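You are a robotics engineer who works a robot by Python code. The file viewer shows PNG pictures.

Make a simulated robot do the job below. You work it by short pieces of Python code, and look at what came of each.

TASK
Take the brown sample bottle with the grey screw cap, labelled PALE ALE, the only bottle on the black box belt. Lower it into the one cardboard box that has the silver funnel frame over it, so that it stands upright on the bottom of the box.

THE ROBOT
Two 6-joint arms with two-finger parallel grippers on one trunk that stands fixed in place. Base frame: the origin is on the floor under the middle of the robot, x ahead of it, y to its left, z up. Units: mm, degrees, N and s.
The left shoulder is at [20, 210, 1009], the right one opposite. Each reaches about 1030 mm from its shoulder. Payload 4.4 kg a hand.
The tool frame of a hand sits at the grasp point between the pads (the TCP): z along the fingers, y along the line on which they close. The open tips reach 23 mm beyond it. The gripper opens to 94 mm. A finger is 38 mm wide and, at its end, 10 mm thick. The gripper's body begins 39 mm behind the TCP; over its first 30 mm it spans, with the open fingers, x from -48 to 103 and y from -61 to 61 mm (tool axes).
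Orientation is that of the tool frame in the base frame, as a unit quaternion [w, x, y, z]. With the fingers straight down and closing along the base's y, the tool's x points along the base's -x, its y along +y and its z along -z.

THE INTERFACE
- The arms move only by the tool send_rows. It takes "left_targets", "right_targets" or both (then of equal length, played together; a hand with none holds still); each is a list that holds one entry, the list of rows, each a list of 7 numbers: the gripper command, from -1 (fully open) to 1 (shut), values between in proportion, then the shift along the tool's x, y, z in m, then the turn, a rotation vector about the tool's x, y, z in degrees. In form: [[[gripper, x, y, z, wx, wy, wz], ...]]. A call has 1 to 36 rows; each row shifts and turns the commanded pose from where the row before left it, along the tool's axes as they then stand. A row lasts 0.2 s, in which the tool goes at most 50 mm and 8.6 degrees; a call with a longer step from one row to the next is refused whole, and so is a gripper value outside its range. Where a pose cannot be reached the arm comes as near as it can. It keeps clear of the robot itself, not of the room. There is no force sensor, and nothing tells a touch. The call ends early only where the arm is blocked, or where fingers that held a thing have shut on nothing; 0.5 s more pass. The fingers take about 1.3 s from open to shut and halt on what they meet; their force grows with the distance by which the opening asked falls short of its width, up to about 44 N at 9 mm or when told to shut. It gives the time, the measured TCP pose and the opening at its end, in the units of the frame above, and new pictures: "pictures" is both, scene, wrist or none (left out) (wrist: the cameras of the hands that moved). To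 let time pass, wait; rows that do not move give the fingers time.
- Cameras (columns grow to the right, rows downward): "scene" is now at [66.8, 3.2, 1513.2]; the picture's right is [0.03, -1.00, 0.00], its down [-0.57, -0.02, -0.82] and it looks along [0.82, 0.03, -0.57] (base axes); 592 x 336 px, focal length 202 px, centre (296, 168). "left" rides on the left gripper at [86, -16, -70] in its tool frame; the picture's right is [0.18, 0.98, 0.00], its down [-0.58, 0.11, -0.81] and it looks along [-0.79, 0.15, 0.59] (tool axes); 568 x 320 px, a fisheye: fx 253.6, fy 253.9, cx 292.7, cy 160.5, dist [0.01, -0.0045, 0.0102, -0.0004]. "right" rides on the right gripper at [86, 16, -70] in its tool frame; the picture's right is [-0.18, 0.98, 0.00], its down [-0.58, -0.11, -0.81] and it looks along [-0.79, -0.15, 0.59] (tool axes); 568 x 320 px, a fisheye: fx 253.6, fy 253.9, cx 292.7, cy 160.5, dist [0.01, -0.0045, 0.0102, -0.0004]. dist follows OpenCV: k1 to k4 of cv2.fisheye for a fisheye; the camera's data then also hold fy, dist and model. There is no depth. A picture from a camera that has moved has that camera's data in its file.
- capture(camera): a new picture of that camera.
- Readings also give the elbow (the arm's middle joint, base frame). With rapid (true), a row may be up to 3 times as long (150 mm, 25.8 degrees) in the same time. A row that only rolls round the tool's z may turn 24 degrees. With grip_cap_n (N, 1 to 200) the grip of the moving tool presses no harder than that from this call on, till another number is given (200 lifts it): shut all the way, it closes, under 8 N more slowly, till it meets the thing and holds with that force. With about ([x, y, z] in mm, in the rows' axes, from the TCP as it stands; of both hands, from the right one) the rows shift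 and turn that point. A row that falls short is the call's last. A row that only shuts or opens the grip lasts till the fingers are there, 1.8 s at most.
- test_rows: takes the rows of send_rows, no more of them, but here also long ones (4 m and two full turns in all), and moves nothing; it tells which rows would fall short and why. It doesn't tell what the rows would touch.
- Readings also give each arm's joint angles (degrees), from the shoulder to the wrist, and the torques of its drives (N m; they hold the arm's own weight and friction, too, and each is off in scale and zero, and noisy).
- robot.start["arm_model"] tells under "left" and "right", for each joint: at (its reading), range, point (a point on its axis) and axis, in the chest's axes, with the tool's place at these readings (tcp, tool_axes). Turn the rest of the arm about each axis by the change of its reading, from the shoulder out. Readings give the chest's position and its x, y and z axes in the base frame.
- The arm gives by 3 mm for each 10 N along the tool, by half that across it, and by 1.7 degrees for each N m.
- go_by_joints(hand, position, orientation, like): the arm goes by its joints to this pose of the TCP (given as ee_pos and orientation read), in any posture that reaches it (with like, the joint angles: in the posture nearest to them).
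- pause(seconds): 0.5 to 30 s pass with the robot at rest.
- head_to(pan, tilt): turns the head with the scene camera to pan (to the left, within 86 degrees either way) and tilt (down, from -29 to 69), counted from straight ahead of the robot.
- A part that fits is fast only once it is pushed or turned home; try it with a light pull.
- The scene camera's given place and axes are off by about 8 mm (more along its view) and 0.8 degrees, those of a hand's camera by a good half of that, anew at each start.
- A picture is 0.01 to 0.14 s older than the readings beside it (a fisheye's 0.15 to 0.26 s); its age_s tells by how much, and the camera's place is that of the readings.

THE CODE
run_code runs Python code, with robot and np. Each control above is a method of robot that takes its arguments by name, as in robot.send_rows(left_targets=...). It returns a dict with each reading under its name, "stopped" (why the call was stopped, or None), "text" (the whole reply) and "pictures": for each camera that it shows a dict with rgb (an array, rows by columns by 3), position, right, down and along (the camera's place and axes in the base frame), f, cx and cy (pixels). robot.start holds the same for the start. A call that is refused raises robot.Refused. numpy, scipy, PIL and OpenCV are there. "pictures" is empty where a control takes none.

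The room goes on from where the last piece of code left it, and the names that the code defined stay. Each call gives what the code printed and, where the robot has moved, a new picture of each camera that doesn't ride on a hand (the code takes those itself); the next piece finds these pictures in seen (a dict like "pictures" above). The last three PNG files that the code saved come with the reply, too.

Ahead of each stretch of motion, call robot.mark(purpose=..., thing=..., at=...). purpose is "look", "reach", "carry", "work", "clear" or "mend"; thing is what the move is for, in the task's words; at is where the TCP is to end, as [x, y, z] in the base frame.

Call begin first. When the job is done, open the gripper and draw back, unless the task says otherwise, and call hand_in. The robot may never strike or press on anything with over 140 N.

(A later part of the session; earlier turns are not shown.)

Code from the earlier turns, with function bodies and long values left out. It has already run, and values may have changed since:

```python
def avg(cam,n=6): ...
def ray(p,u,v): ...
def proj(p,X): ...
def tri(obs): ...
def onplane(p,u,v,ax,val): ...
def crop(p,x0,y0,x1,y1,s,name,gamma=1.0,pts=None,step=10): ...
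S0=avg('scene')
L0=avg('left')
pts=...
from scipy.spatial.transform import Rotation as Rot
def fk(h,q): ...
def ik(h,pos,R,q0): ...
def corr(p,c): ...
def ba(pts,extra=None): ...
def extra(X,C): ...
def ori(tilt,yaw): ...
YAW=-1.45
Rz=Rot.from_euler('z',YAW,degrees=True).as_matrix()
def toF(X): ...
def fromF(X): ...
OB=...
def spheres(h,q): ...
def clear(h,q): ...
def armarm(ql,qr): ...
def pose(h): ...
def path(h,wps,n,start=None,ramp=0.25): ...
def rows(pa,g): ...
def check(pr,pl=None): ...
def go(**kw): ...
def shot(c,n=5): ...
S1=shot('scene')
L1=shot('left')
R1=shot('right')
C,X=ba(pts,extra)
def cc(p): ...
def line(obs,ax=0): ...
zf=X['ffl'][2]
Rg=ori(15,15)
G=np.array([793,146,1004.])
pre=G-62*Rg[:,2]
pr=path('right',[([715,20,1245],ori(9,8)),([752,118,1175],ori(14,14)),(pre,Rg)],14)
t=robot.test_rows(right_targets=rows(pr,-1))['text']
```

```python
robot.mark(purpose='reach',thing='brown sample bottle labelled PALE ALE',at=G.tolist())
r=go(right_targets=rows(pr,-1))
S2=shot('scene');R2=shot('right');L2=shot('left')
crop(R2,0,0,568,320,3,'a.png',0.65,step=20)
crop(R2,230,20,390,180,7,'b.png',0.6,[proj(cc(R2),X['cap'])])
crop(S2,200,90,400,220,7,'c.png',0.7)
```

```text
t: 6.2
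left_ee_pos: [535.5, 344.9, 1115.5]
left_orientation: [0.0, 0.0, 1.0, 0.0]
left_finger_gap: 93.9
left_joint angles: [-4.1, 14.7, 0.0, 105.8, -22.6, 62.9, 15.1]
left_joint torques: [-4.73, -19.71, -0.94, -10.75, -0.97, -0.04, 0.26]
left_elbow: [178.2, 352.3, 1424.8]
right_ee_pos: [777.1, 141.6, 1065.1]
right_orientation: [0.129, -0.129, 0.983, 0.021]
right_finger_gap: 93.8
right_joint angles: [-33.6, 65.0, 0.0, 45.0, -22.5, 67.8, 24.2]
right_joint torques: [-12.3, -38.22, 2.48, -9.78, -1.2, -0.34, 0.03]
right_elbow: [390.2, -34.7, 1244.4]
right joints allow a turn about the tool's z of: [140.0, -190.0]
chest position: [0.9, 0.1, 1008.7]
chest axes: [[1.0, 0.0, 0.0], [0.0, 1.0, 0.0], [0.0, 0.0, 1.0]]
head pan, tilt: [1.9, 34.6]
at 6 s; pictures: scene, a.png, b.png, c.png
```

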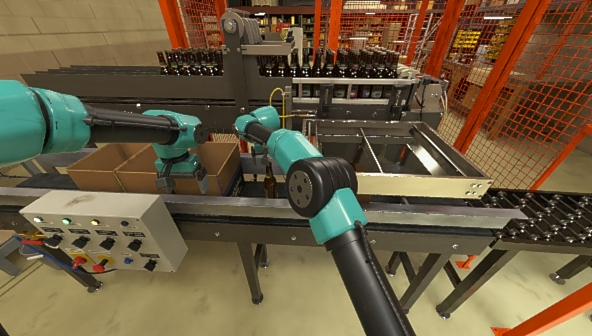

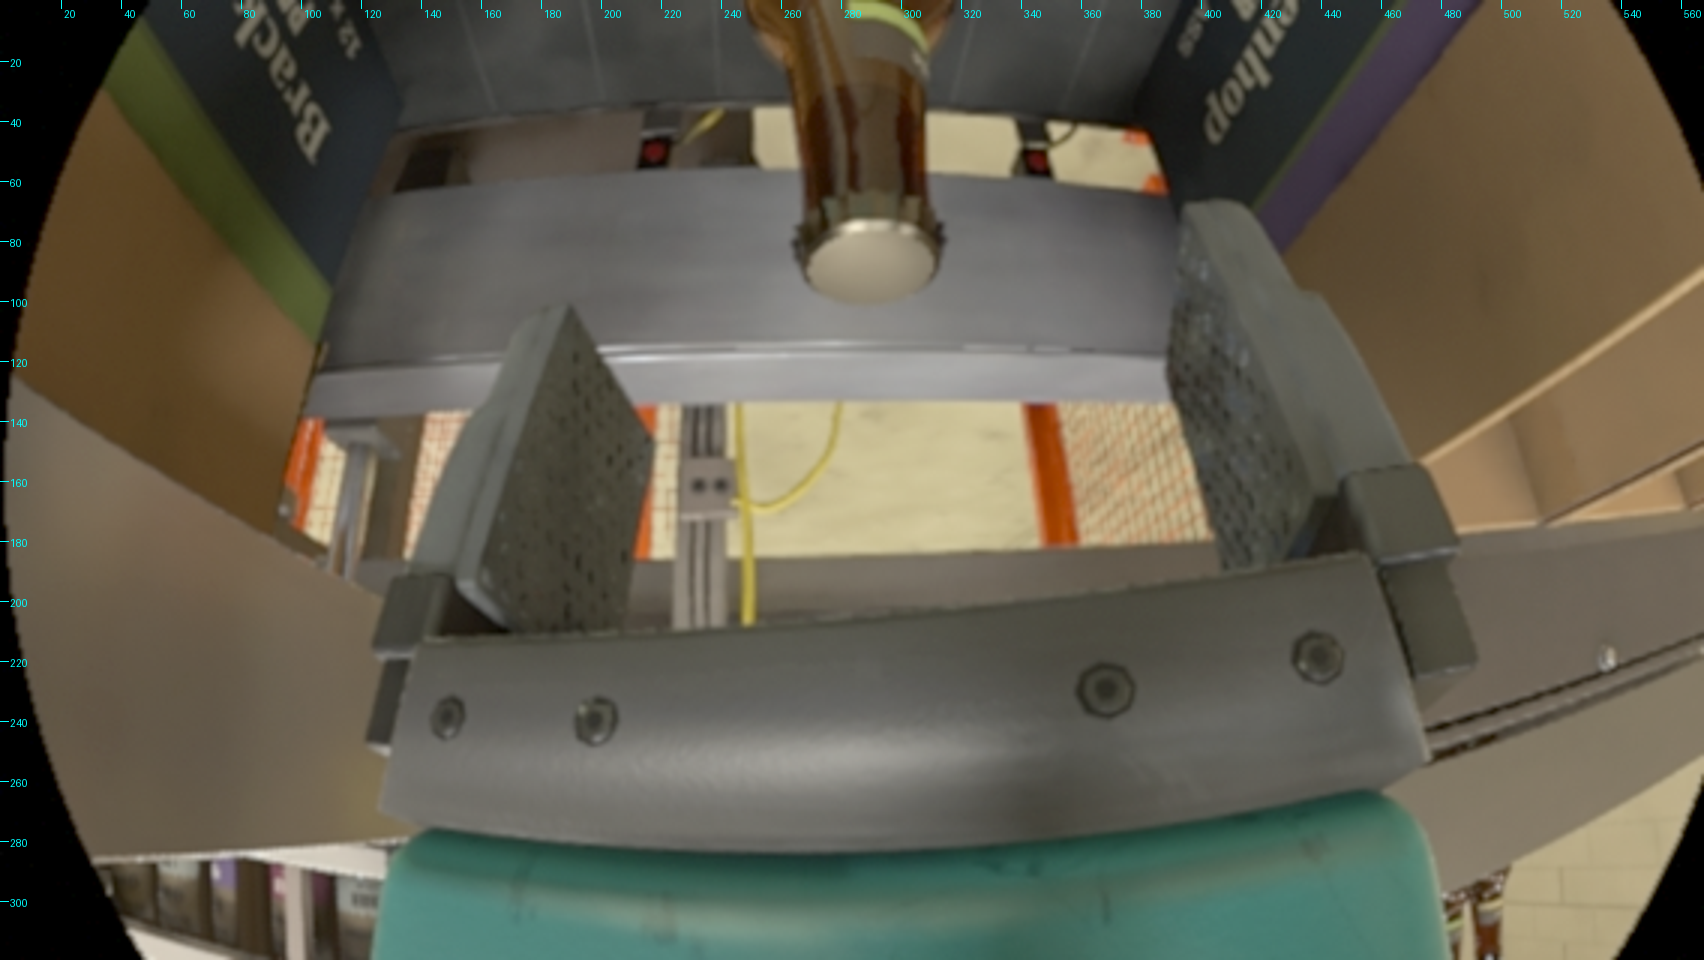

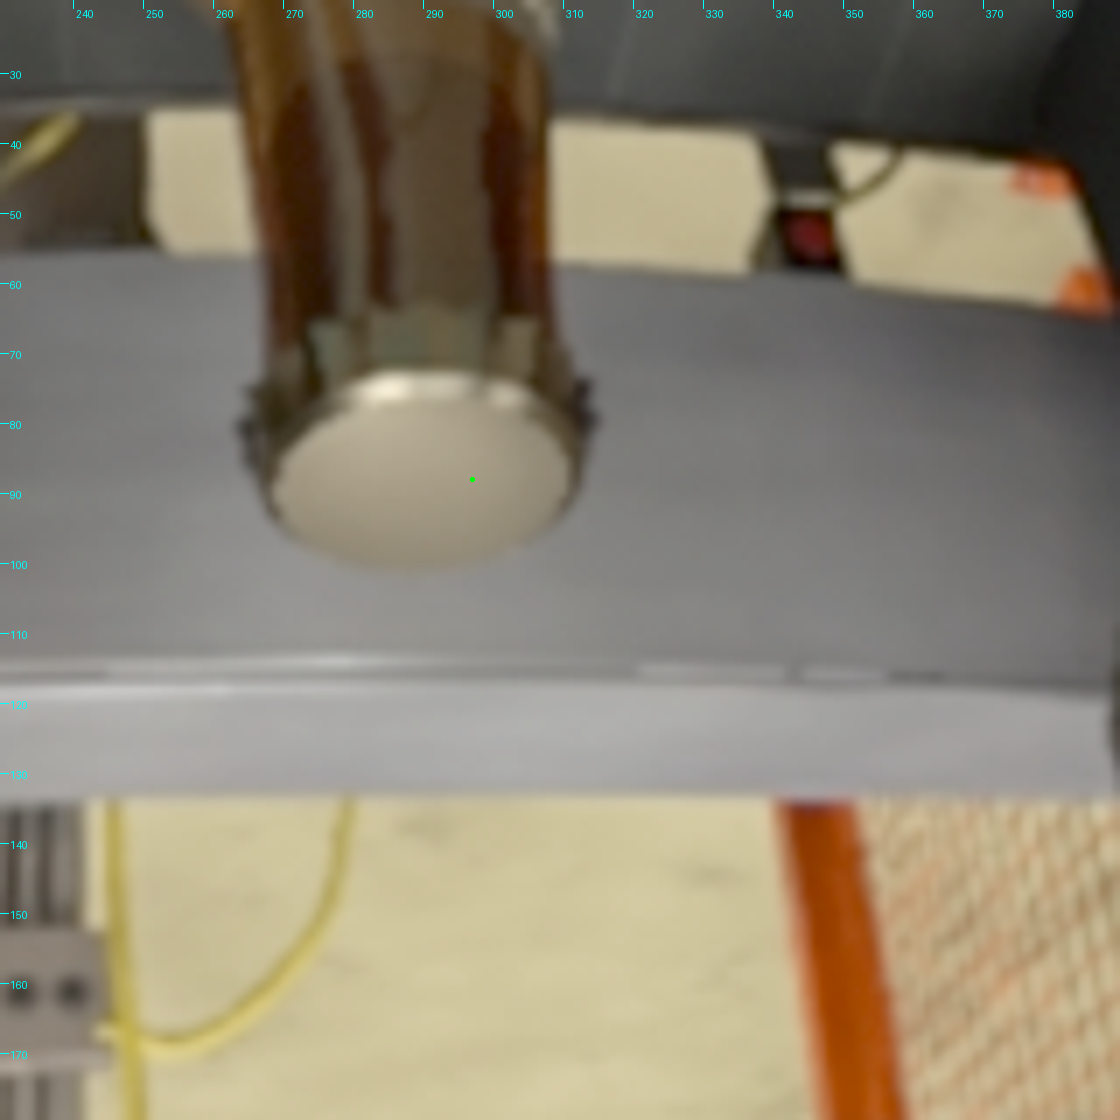

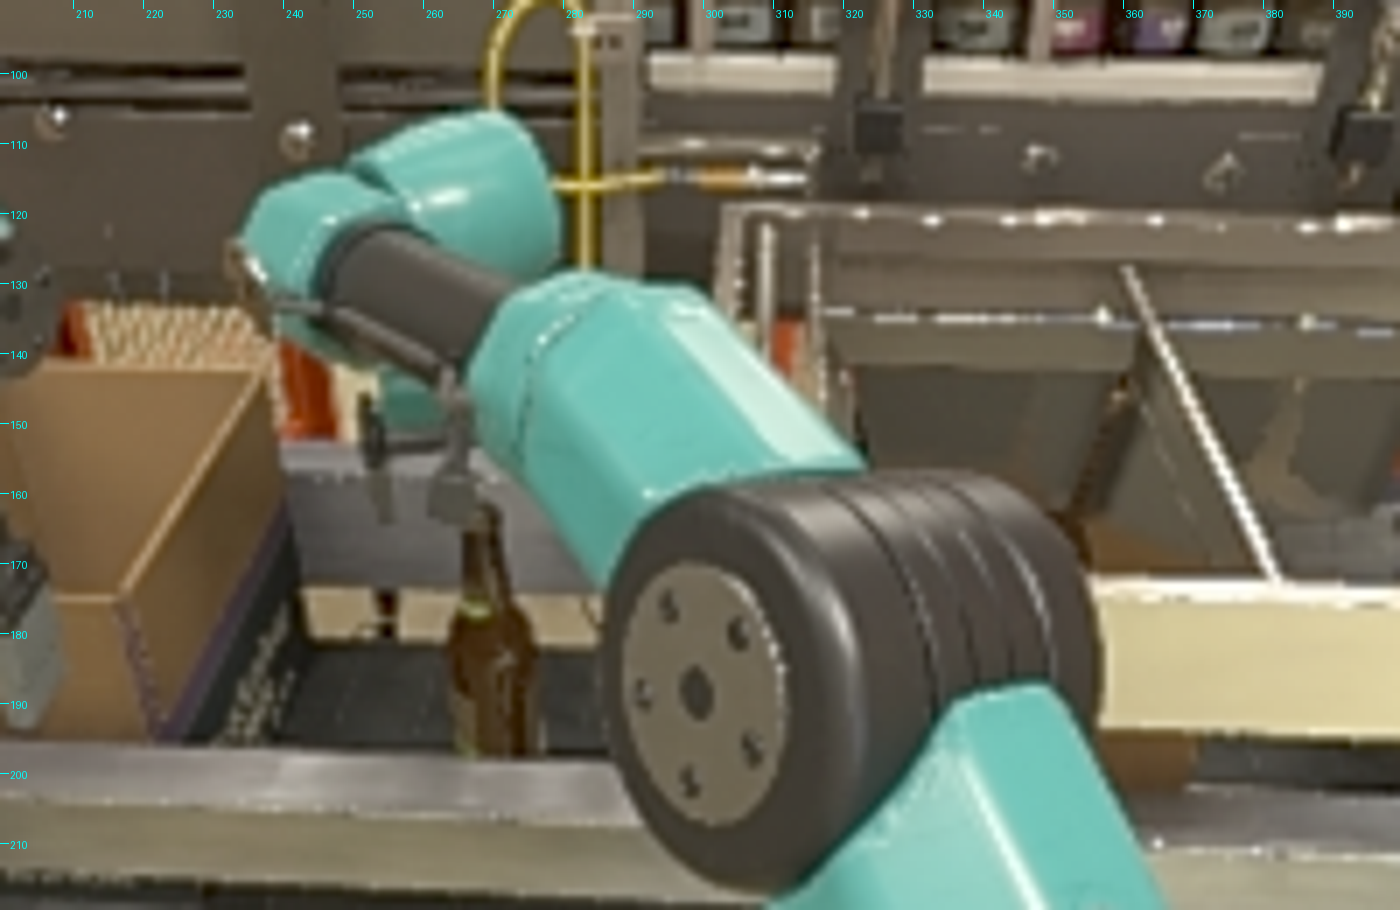

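```python
pts['cap']+=[(R2,289.3,87.8)];pts['red1']+=[(R2,217.5,50.2)];pts['red2']+=[(R2,345.3,53.3)]
C,X=ba(pts,extra)
print(tri([(R1,468.3,53.8),(R2,289.3,87.8)]))
p,R=pose('right');print('cap in tool',R.T@(X['cap']-p))
d=np.linalg.norm(X['cap']-cc(R2)['position']);print(d,'top dia',d*44/253.6,'skirt',d*51/253.6)
o,dd=ray(R2,289.3,87.8)
for z in (1012,1017,1022): print(z,onplane(R2,289.3,87.8,2,z),R.T@(onplane(R2,289.3,87.8,2,z)-p))
ov=[proj(c,p+R@[sx,sy,sz]) for c in [cc(R2)] for sx in(-19,0,19) for sy in (-47,47) for sz in (23,0,-23)]
crop(R2,100,40,500,240,4,'a.png',0.6,ov)
```

```text
scene [ 1.47  0.93 15.78 -0.91  0.22  0.04]
left [ 1.12 -0.83  0.01 -0.3  -0.04  0.29]
right [-0.56  2.62  5.7  -0.07 -0.24  0.48]
lb screw [ 570.5    1.5 1072. ] [[0.1, 0.2], [0.0, 0.3], [0.1, -0.1]]
rb screw [ 555.6 -552.2 1072.2] [[0.0, -0.0], [0.1, -0.0]]
rt screw [ 555.8 -552.1 1126.4] [[-0.1, -0.3], [-0.2, -0.1]]
lb corner [ 571.2    8.5 1062.1] [[-0.1, 0.1], [-0.0, 0.1], [0.0, -0.0]]
b1 [652.9 382.7 713.4] [[-0.2, -0.1], [0.1, 0.0], [0.3, 0.5], [-0.5, -0.4]]
b2 [642.3  30.3 713.6] [[-0.0, -0.1], [-0.2, -0.1], [0.2, -0.0]]
b3 [ 613.6 -179.1  749. ] [[-0.0, -0.1], [-0.0, -0.1]]
b4 [ 632.  -322.8  713.4] [[-0.5, 0.4], [-0.1, 0.1]]
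b5 [ 621.1 -679.4  713.3] [[-0.0, -0.0], [-0.0, -0.0]]
b6 [ 615.4 -158.2  912.4] [[0.1, 0.1], [0.0, -0.1], [0.0, 0.1]]
b7 [ 613.3 -197.9  912.4] [[0.2, 0.3], [0.1, 0.1]]
cap [ 799.   143.4 1017.6] [[0.2, -1.1], [-0.0, 0.3], [-0.7, -0.4], [0.2, -0.0]]
red1 [958.5  52.4 811.6] [[0.7, -0.1], [-0.1, -0.2], [0.2, 0.1]]
red2 [965.2 256.9 811.4] [[0.2, 0.5], [0.4, -0.1], [-0.4, 0.2], [0.0, 0.1]]
divf [1011.6 -287.  1091.1] [[0.1, -0.1], [0.1, -0.1]]
ffl [ 903.4 -113.2  956.5] [[0.5, 0.1], [0.2, 0.0]]
ffr [ 891.2 -242.2  962.2] [[-0.5, 0.1], [-0.2, 0.0]]
ful [ 917.8  -89.8 1058.8] [[-0.0, -0.0], [-0.0, -0.0]]
fur [ 913.8 -265.3 1058.2] [[-0.3, 0.1], [-0.1, 0.1]]
rod [1022.7  -33.2 1113.3] [[-0.1, -0.2], [-0.0, -0.1]]
lboxfar [ 922.1  304.7 1046.7] [[0.1, 0.2], [0.1, 0.1]]
lboxnear [ 671.3  316.3 1043.7] [[-0.0, -0.1], [-0.0, -0.0]]
(array([ 787.7,  143.2, 1021.5]), [0.4, 0.4])
cap in tool [-8.56372206 -4.34433004 51.43496635]
150.92030979064484 top dia 26.184911793329547 skirt 30.350693214995612
1012 [ 799.2  144.3 1012. ] [-7.54464026 -3.5417875  56.97231033]
1017 [ 792.9  143.6 1017. ] [-2.78539778 -2.54597145 50.52731527]
1022 [ 786.5  142.9 1022. ] [ 2.06718839 -1.52425251 44.05750091]
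at 6 s; pictures: a.png
```

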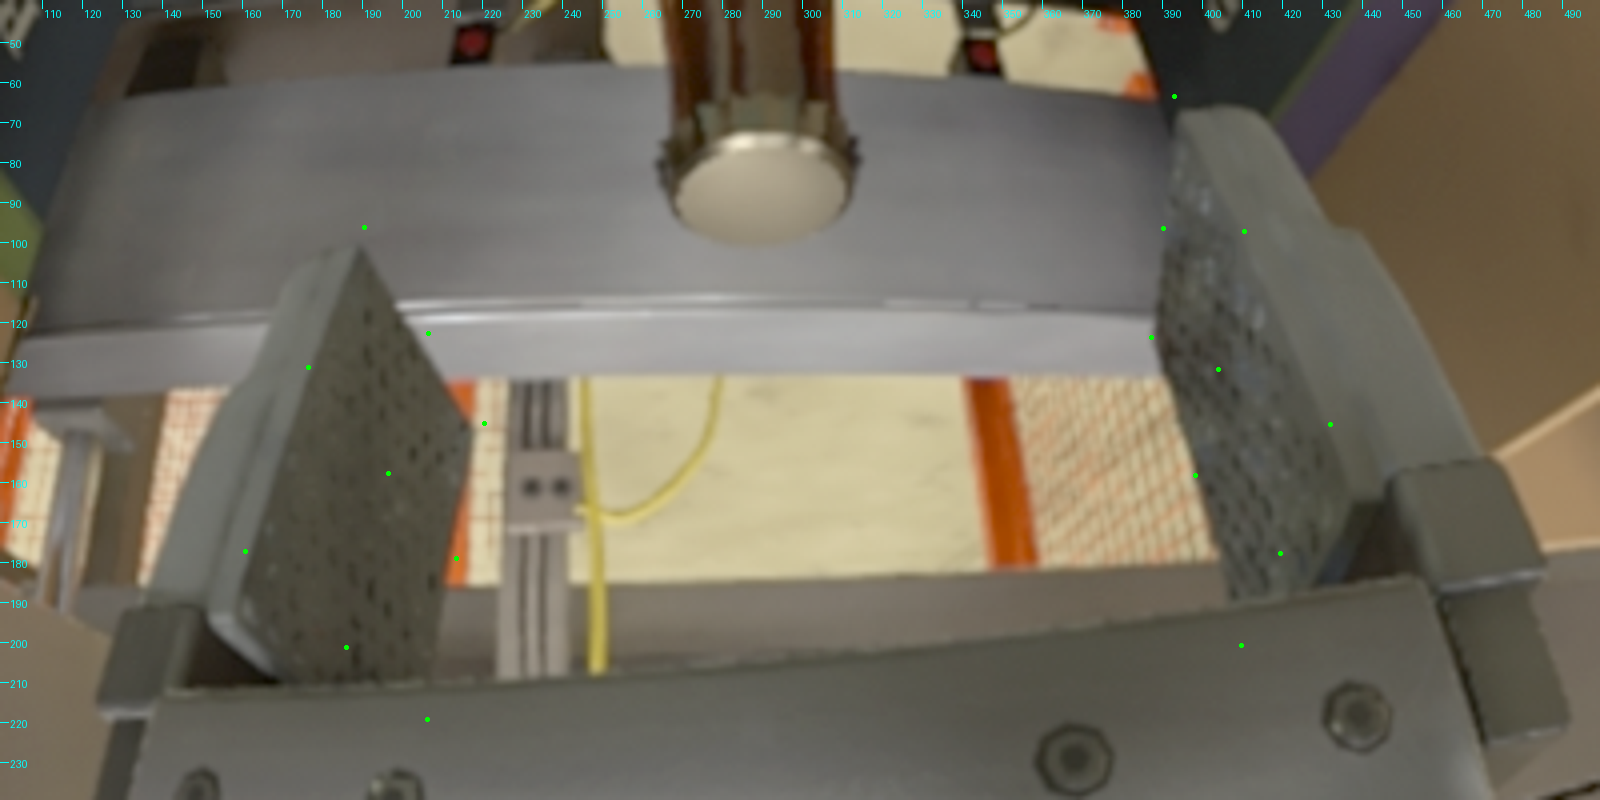

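```python
G=np.array([797.5,143.5,1002.])
pr=path('right',[(G,Rg)],6,ramp=.4)
robot.mark(purpose='reach',thing='brown sample bottle labelled PALE ALE',at=G.tolist())
r=go(right_targets=rows(pr,-0.3))
R3=shot('right');L3=shot('left')
p,R=pose('right')
crop(R3,0,0,568,320,3,'a.png',0.65,[proj(cc(R3),X['cap']),proj(cc(R3),p),proj(cc(R3),p+[0,0,16])],step=20)
crop(L3,0,0,568,320,3,'b.png',0.65,step=20)
```

```text
t: 7.8
left_ee_pos: [535.5, 344.9, 1115.4]
left_orientation: [0.0, 0.0, 1.0, 0.0]
left_finger_gap: 93.9
left_joint angles: [-4.1, 14.7, 0.0, 105.8, -22.6, 62.9, 15.1]
left_joint torques: [-4.31, -19.18, -0.65, -11.21, -0.89, -0.06, 0.25]
left_elbow: [178.2, 352.3, 1424.8]
right_ee_pos: [796.9, 143.4, 1001.3]
right_orientation: [0.132, -0.13, 0.983, 0.015]
right_finger_gap: 61.0
right_joint angles: [-31.8, 69.8, 0.0, 44.2, -24.0, 63.5, 24.4]
right_joint torques: [-12.75, -41.07, 2.24, -9.76, -1.28, -0.31, 0.12]
right_elbow: [407.6, -30.5, 1207.4]
right joints allow a turn about the tool's z of: [140.0, -190.0]
chest position: [0.9, 0.1, 1008.7]
chest axes: [[1.0, 0.0, 0.0], [0.0, 1.0, 0.0], [0.0, 0.0, 1.0]]
head pan, tilt: [1.9, 34.6]
at 8 s; pictures: scene, a.png, b.png
```

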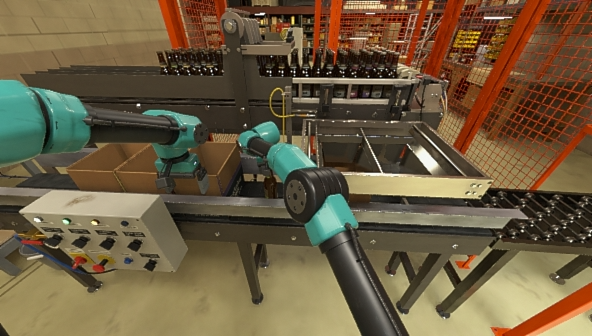

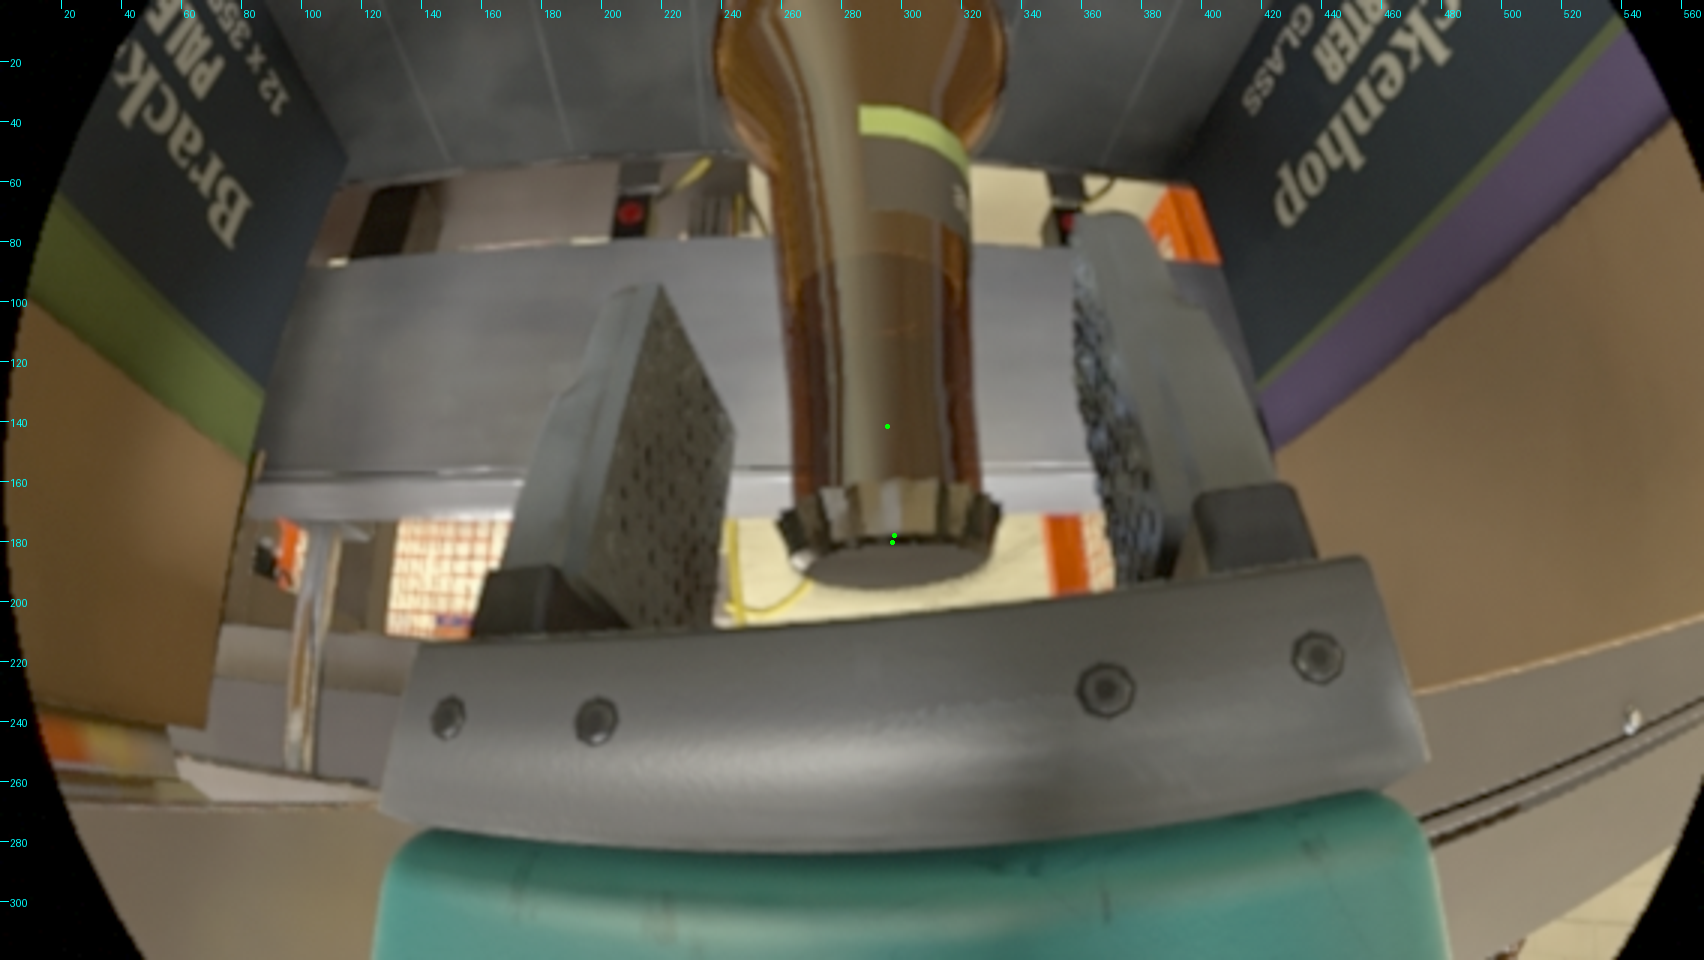

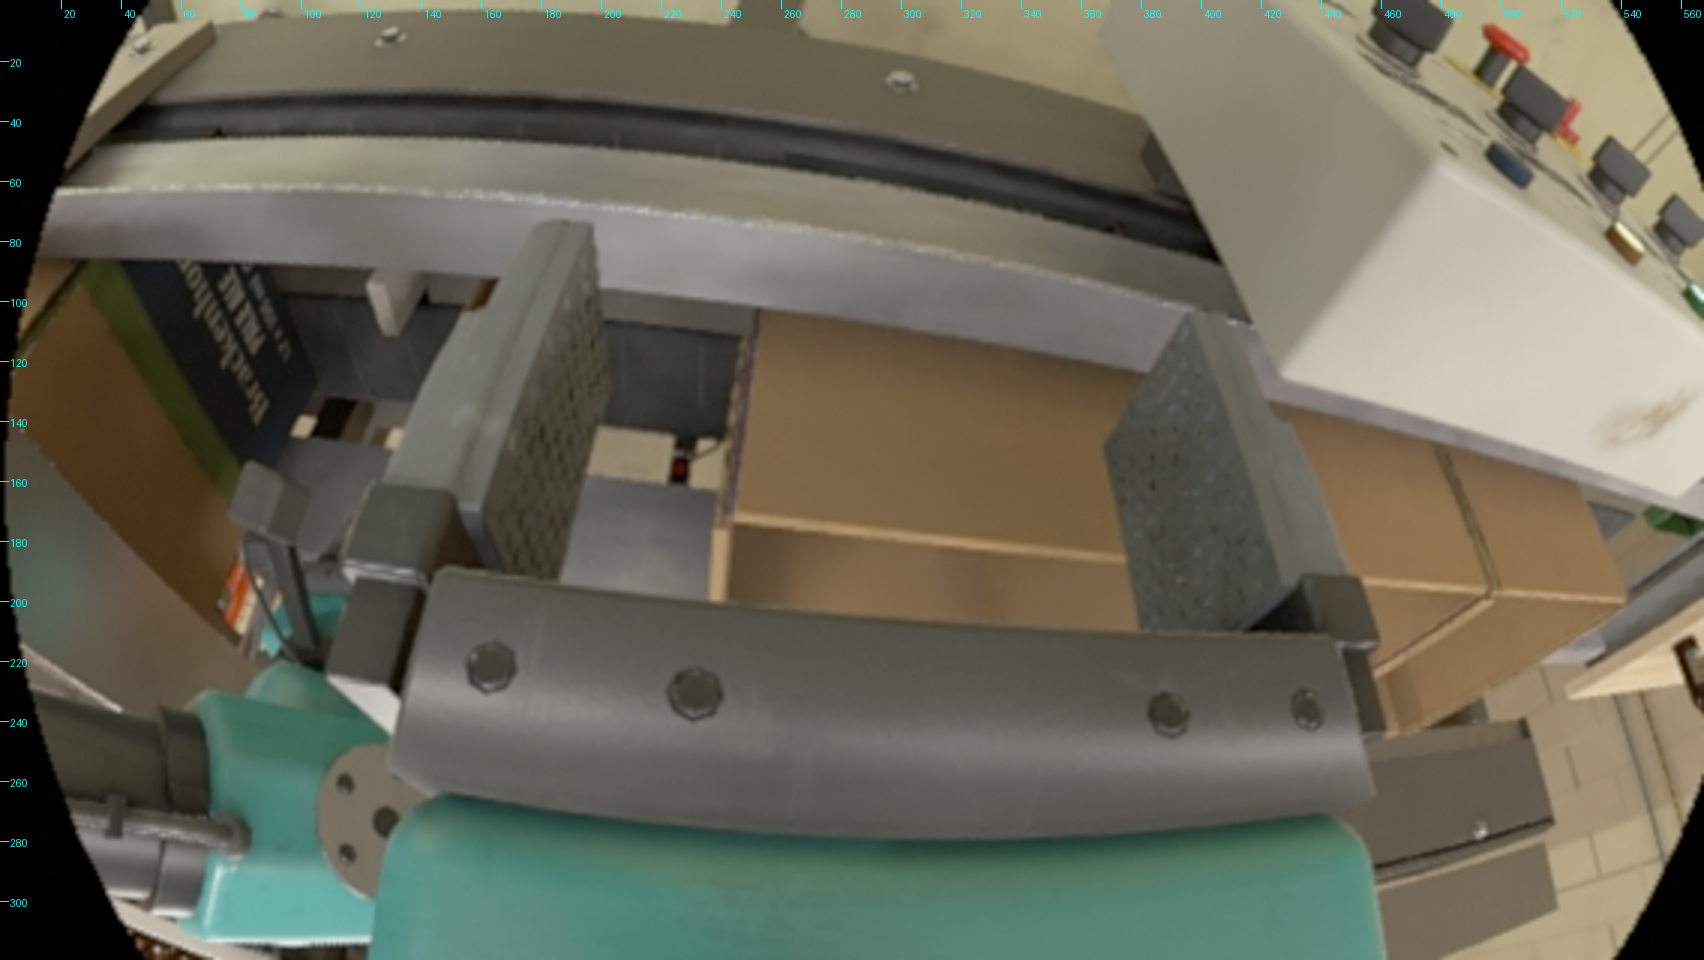

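```python
Xc,_=tri([(cc(R2),289.3,87.8),(cc(R3),296.7,187.5)]);print(Xc,_,R.T@(Xc-p))
Xc2,_=tri([(R2,289.3,87.8),(R3,296.7,187.5)]);print(Xc2,_,R.T@(Xc2-p))
print(np.linalg.norm(Xc-cc(R3)['position'])*75/253.6,np.linalg.norm(Xc-cc(R2)['position'])*51/253.6)
print(tri([(cc(R2),217.5,50.2),(cc(R3),209.5,70.5),(cc(L0),207.8,145.6)]))
```

```text
[ 793.1  142.5 1022.3] [0.1, 0.1] [-1.76139595e+00  1.48803303e-02 -2.12872559e+01]
[ 786.7  142.9 1021.8] [0.0, 0.0] [  4.23065671   2.06326998 -22.41393452]
28.54565229688708 28.827629310475487
(array([954.4,  53.1, 816.4]), [0.4, 1.5, 1.1])
at 8 s; pictures: none, as the robot has not moved
```

```python
robot.mark(purpose='reach',thing='brown sample bottle labelled PALE ALE',at=p.tolist())
r=go(right_targets=[[[1,0,0,0,0,0,0]]],grip_cap_n=40)
R4=shot('right')
crop(R4,0,0,568,320,3,'a.png',0.65,step=20)
Gp,GR=pose('right')
```

```text
t: 8.5
left_ee_pos: [535.5, 345.0, 1115.5]
left_orientation: [0.0, 0.0, 1.0, 0.0]
left_finger_gap: 93.9
left_joint angles: [-4.1, 14.7, 0.0, 105.8, -22.6, 62.9, 15.1]
left_joint torques: [-4.61, -19.2, -0.33, -11.33, -0.79, -0.18, 0.23]
left_elbow: [178.2, 352.3, 1424.8]
right_ee_pos: [796.8, 143.5, 1001.3]
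right_orientation: [0.132, -0.13, 0.983, 0.016]
right_finger_gap: 31.3
right_joint angles: [-31.8, 69.7, 0.0, 44.2, -23.9, 63.5, 24.4]
right_joint torques: [-12.71, -40.46, 2.53, -9.4, -1.48, -0.34, 0.07]
right_elbow: [402.3, -27.5, 1207.3]
right joints allow a turn about the tool's z of: [140.0, -190.0]
chest position: [0.9, 0.1, 1008.7]
chest axes: [[1.0, 0.0, 0.0], [0.0, 1.0, 0.0], [0.0, 0.0, 1.0]]
head pan, tilt: [1.9, 34.6]
at 9 s; pictures: scene, a.png
```

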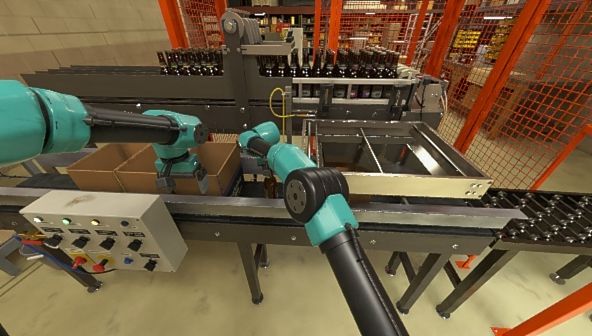

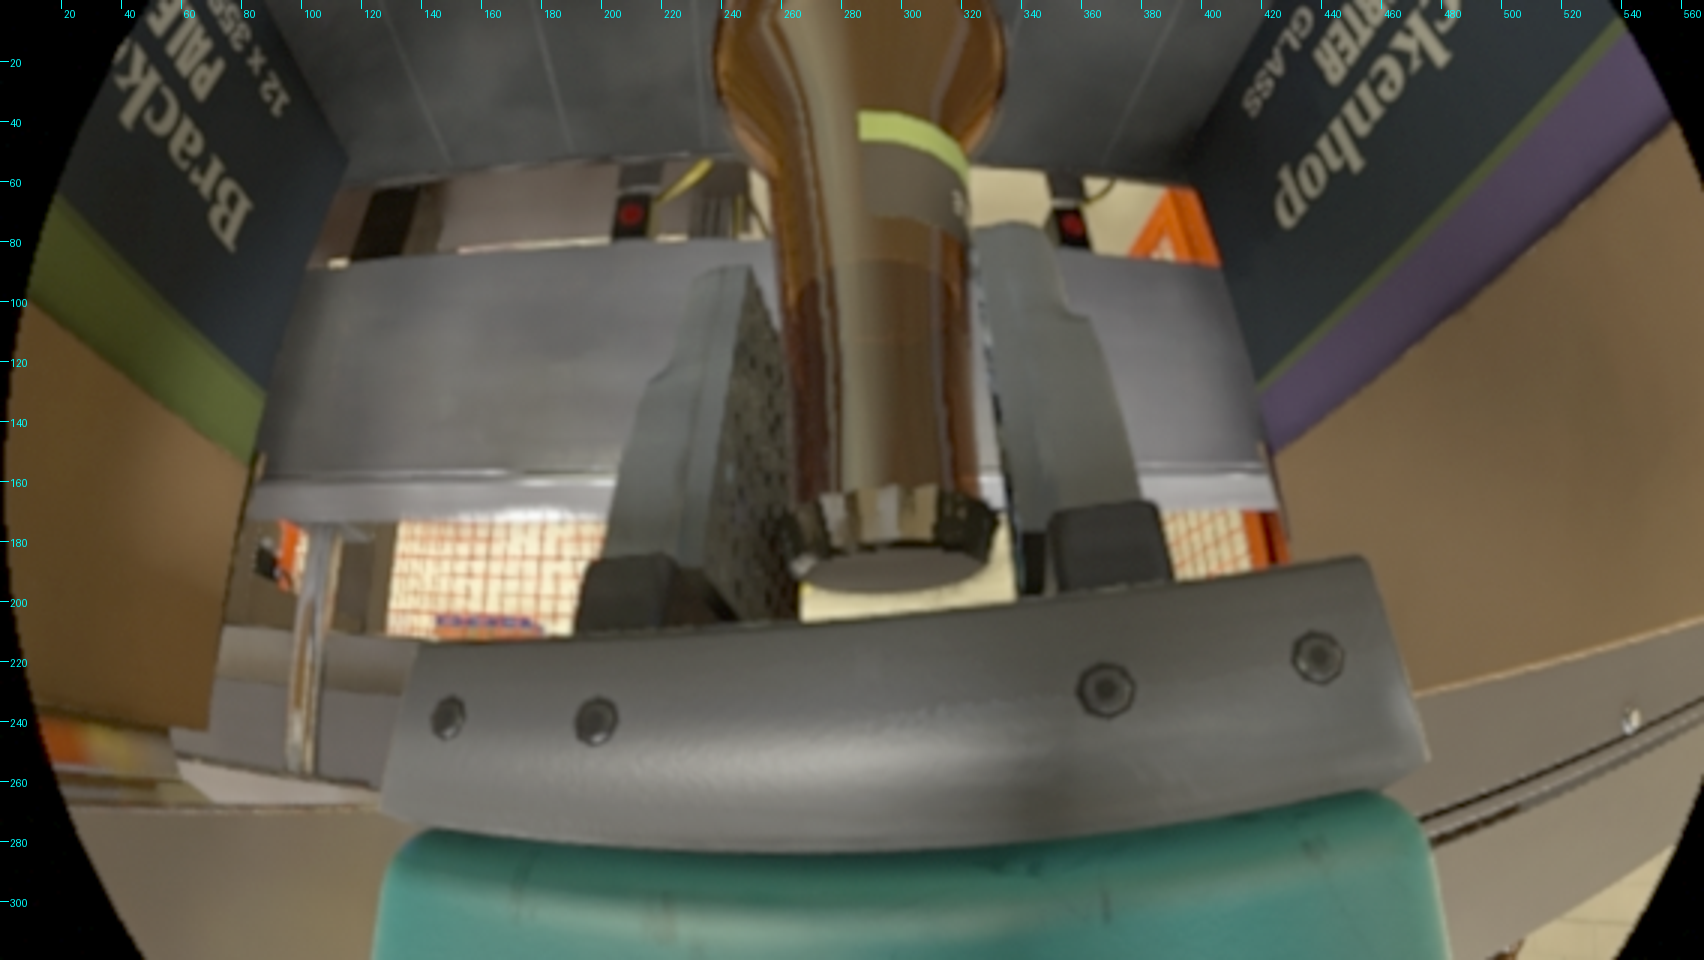

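```python
def oy(yaw): return Rot.from_euler('z',yaw-15,degrees=True).as_matrix()@GR
pr=path('right',[([794,142,1080],oy(15)),([745,116,1225],oy(15)),([685,90,1335],oy(15)),([652,76,1382],oy(14))],17)
check(pr)
print(robot.test_rows(right_targets=rows(pr,1))['text'])
pr2=path('right',[([655,20,1392],oy(11)),([672,-90,1392],oy(4)),([705,-166,1365],oy(-1)),([745,-175,1305],oy(YAW))],14,start=pr[-1])
check(pr2)
print(robot.test_rows(right_targets=[rows(pr,1)[0]+rows(pr2,1)[0]])['text'])
```

```text
[ 797.  144. 1001.] [-32.  70.   0.  44. -24.  63.  24.] 0.0 [(38, 'elb', 'left'), (38, 'elb', 'near')] 114
[ 797.  143. 1005.] [-32.  70.   0.  44. -24.  64.  24.] 0.0 [(40, 'elb', 'left'), (40, 'elb', 'near')] 114
[ 797.  143. 1017.] [-32.  70.   0.  42. -24.  66.  24.] 0.0 [(45, 'elb', 'left'), (45, 'elb', 'near')] 114
[ 796.  143. 1037.] [-33.  69.   0.  40. -23.  68.  23.] 0.0 [(53, 'elb', 'left'), (53, 'elb', 'near')] 115
[ 795.  142. 1064.] [-33.  69.   0.  36. -23.  72.  22.] 0.0 [(63, 'body', 'left'), (63, 'elb', 'left')] 110
[ 792.  141. 1096.] [-34.  70.   0.  30. -22.  77.  20.] 0.0 [(64, 'body', 'left'), (73, 'elb', 'left')] 102
[ 785.  137. 1128.] [-34.  69.   0.  27. -22.  81.  20.] 0.0 [(67, 'body', 'left'), (70, 'fing', 'left')] 97
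[ 774.  131. 1159.] [-35.  67.   0.  27. -22.  83.  20.] 0.0 [(66, 'fing', 'left'), (79, 'body', 'left')] 96
[ 761.  124. 1189.] [-36.  64.   0.  29. -22.  85.  20.] 0.0 [(69, 'fing', 'left'), (97, 'body', 'left')] 101
[ 748.  117. 1219.] [-37.  61.   0.  29. -22.  87.  20.] 0.0 [(82, 'fing', 'left'), (120, 'body', 'left')] 109
[ 734.  111. 1249.] [-38.  60.   0.  28. -22.  90.  20.] 0.0 [(101, 'fing', 'left'), (145, 'body', 'left')] 120
[ 719.  104. 1277.] [-38.  58.   0.  28. -22.  92.  20.] 0.0 [(124, 'fing', 'left'), (165, 'fing', 'lw')] 132
[ 703.   98. 1306.] [-39.  56.   0.  27. -22.  95.  20.] 0.0 [(148, 'fing', 'left'), (184, 'fing', 'lw')] 138
[ 686.   90. 1333.] [-40.  54.   0.  27. -22.  97.  19.] 0.0 [(173, 'fing', 'left'), (204, 'fing', 'lw')] 148
[ 672.   84. 1355.] [-41.  53.   0.  26. -22. 100.  20.] 0.0 [(193, 'fing', 'left'), (217, 'fing', 'near')] 151
[ 661.   80. 1370.] [-42.  52.   0.  26. -22. 101.  20.] 0.0 [(207, 'fing', 'left'), (225, 'fing', 'near')] 151
[ 654.   77. 1379.] [-42.  51.   0.  26. -22. 102.  20.] 0.0 [(216, 'fing', 'left'), (231, 'fing', 'near')] 152
[ 652.   76. 1382.] [-42.  51.   0.  25. -23. 102.  20.] 0.0 [(219, 'fing', 'left'), (233, 'fing', 'near')] 153
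every row is in reach
[ 652.   76. 1382.] [-42.  51.   0.  25. -23. 102.  20.] 0.0 [(219, 'fing', 'left'), (233, 'fing', 'near')] 153
[ 652.   72. 1383.] [-42.  50.   0.  26. -23. 102.  21.] 0.0 [(219, 'fing', 'left'), (233, 'fing', 'near')] 156
[ 653.   59. 1386.] [-41.  49.   0.  29. -23. 101.  21.] 0.0 [(222, 'fing', 'left'), (236, 'fing', 'near')] 167
[ 654.   37. 1391.] [-40.  46.   0.  31. -23. 100.  21.] 0.0 [(226, 'fing', 'left'), (240, 'fing', 'near')] 186
[ 656.    7. 1392.] [-38.  43.   0.  36. -23.  99.  22.] 0.0 [(229, 'fing', 'left'), (240, 'fing', 'near')] 211
[ 660.  -24. 1392.] [-37.  41.   0.  39. -23.  97.  22.] 0.0 [(227, 'fing', 'left'), (238, 'fing', 'near')] 238
[ 665.  -55. 1392.] [-34.  39.   0.  41. -24.  97.  22.] 0.0 [(227, 'fing', 'left'), (240, 'fing', 'near')] 267
[ 671.  -85. 1392.] [-32.  38.   0.  41. -24.  97.  21.] 0.0 [(229, 'fing', 'left'), (240, 'fing', 'lw')] 295
[ 679. -116. 1389.] [-30.  38.   0.  41. -24.  96.  21.] 0.0 [(233, 'fing', 'left'), (237, 'fing', 'lw')] 299
[ 691. -147. 1379.] [-27.  37.   0.  42. -25.  95.  20.] 0.0 [(231, 'fing', 'lw'), (233, 'fing', 'left')] 299
[ 705. -166. 1365.] [-25.  38.   0.  41. -25.  94.  20.] 0.0 [(221, 'fing', 'lw'), (229, 'fing', 'left')] 299
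[ 721. -172. 1345.] [-23.  39.   0.  42. -25.  92.  19.] 0.0 [(203, 'fing', 'lw'), (214, 'fing', 'left')] 299
[ 734. -174. 1324.] [-22.  40.   0.  43. -24.  89.  19.] 0.0 [(184, 'fing', 'lw'), (195, 'fing', 'div')] 299
[ 742. -175. 1310.] [-21.  41.   0.  44. -24.  88.  19.] 0.0 [(171, 'fing', 'lw'), (181, 'fing', 'div')] 299
[ 745. -175. 1305.] [-21.  41.   0.  44. -24.  87.  19.] 0.0 [(166, 'fing', 'lw'), (177, 'fing', 'div')] 299
every row is in reach
at 9 s; pictures: scene
```

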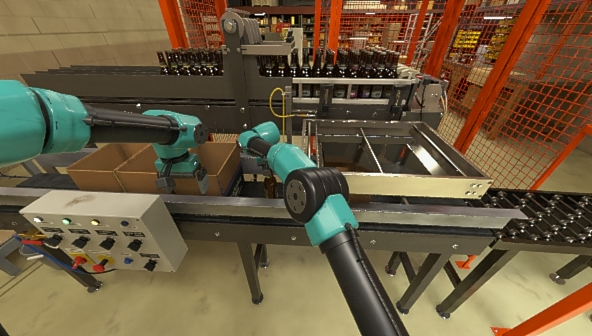

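```python
PL=fromF([252,-180,1006]);print(PL)
robot.mark(purpose='carry',thing='brown sample bottle labelled PALE ALE',at=PL.round().tolist())
r=go(right_targets=rows(pr,1))
R5=shot('right');L5=shot('left');S5=shot('scene')
crop(R5,0,0,568,320,3,'a.png',0.65,step=20)
crop(L5,0,0,568,320,3,'b.png',0.65,step=20)
crop(S5,220,30,400,200,6,'c.png',0.7)
```

```text
[ 815.36448347 -175.31911421 1006.        ]
t: 12.5
left_ee_pos: [535.7, 345.0, 1115.3]
left_orientation: [0.0, 0.0, 1.0, 0.0]
left_finger_gap: 93.9
left_joint angles: [-4.1, 14.7, 0.0, 105.8, -22.6, 62.9, 15.1]
left_joint torques: [-4.18, -19.07, -0.3, -11.1, -0.98, -0.02, 0.34]
left_elbow: [178.2, 352.3, 1424.8]
right_ee_pos: [653.8, 75.3, 1384.0]
right_orientation: [0.132, -0.122, 0.984, 0.015]
right_finger_gap: 31.1
right_joint angles: [-42.1, 54.4, 0.0, 17.5, -23.0, 106.5, 18.5]
right_joint torques: [-11.89, -37.19, 2.34, -8.5, -1.52, -0.51, 0.1]
right_elbow: [316.1, -33.8, 1326.9]
right joints allow a turn about the tool's z of: [150.0, -190.0]
chest position: [1.1, 0.2, 1008.7]
chest axes: [[1.0, 0.0, -0.0002], [0.0, 1.0, -0.0001], [0.0002, 0.0001, 1.0]]
head pan, tilt: [1.9, 34.6]
at 13 s; pictures: scene, a.png, b.png, c.png
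```

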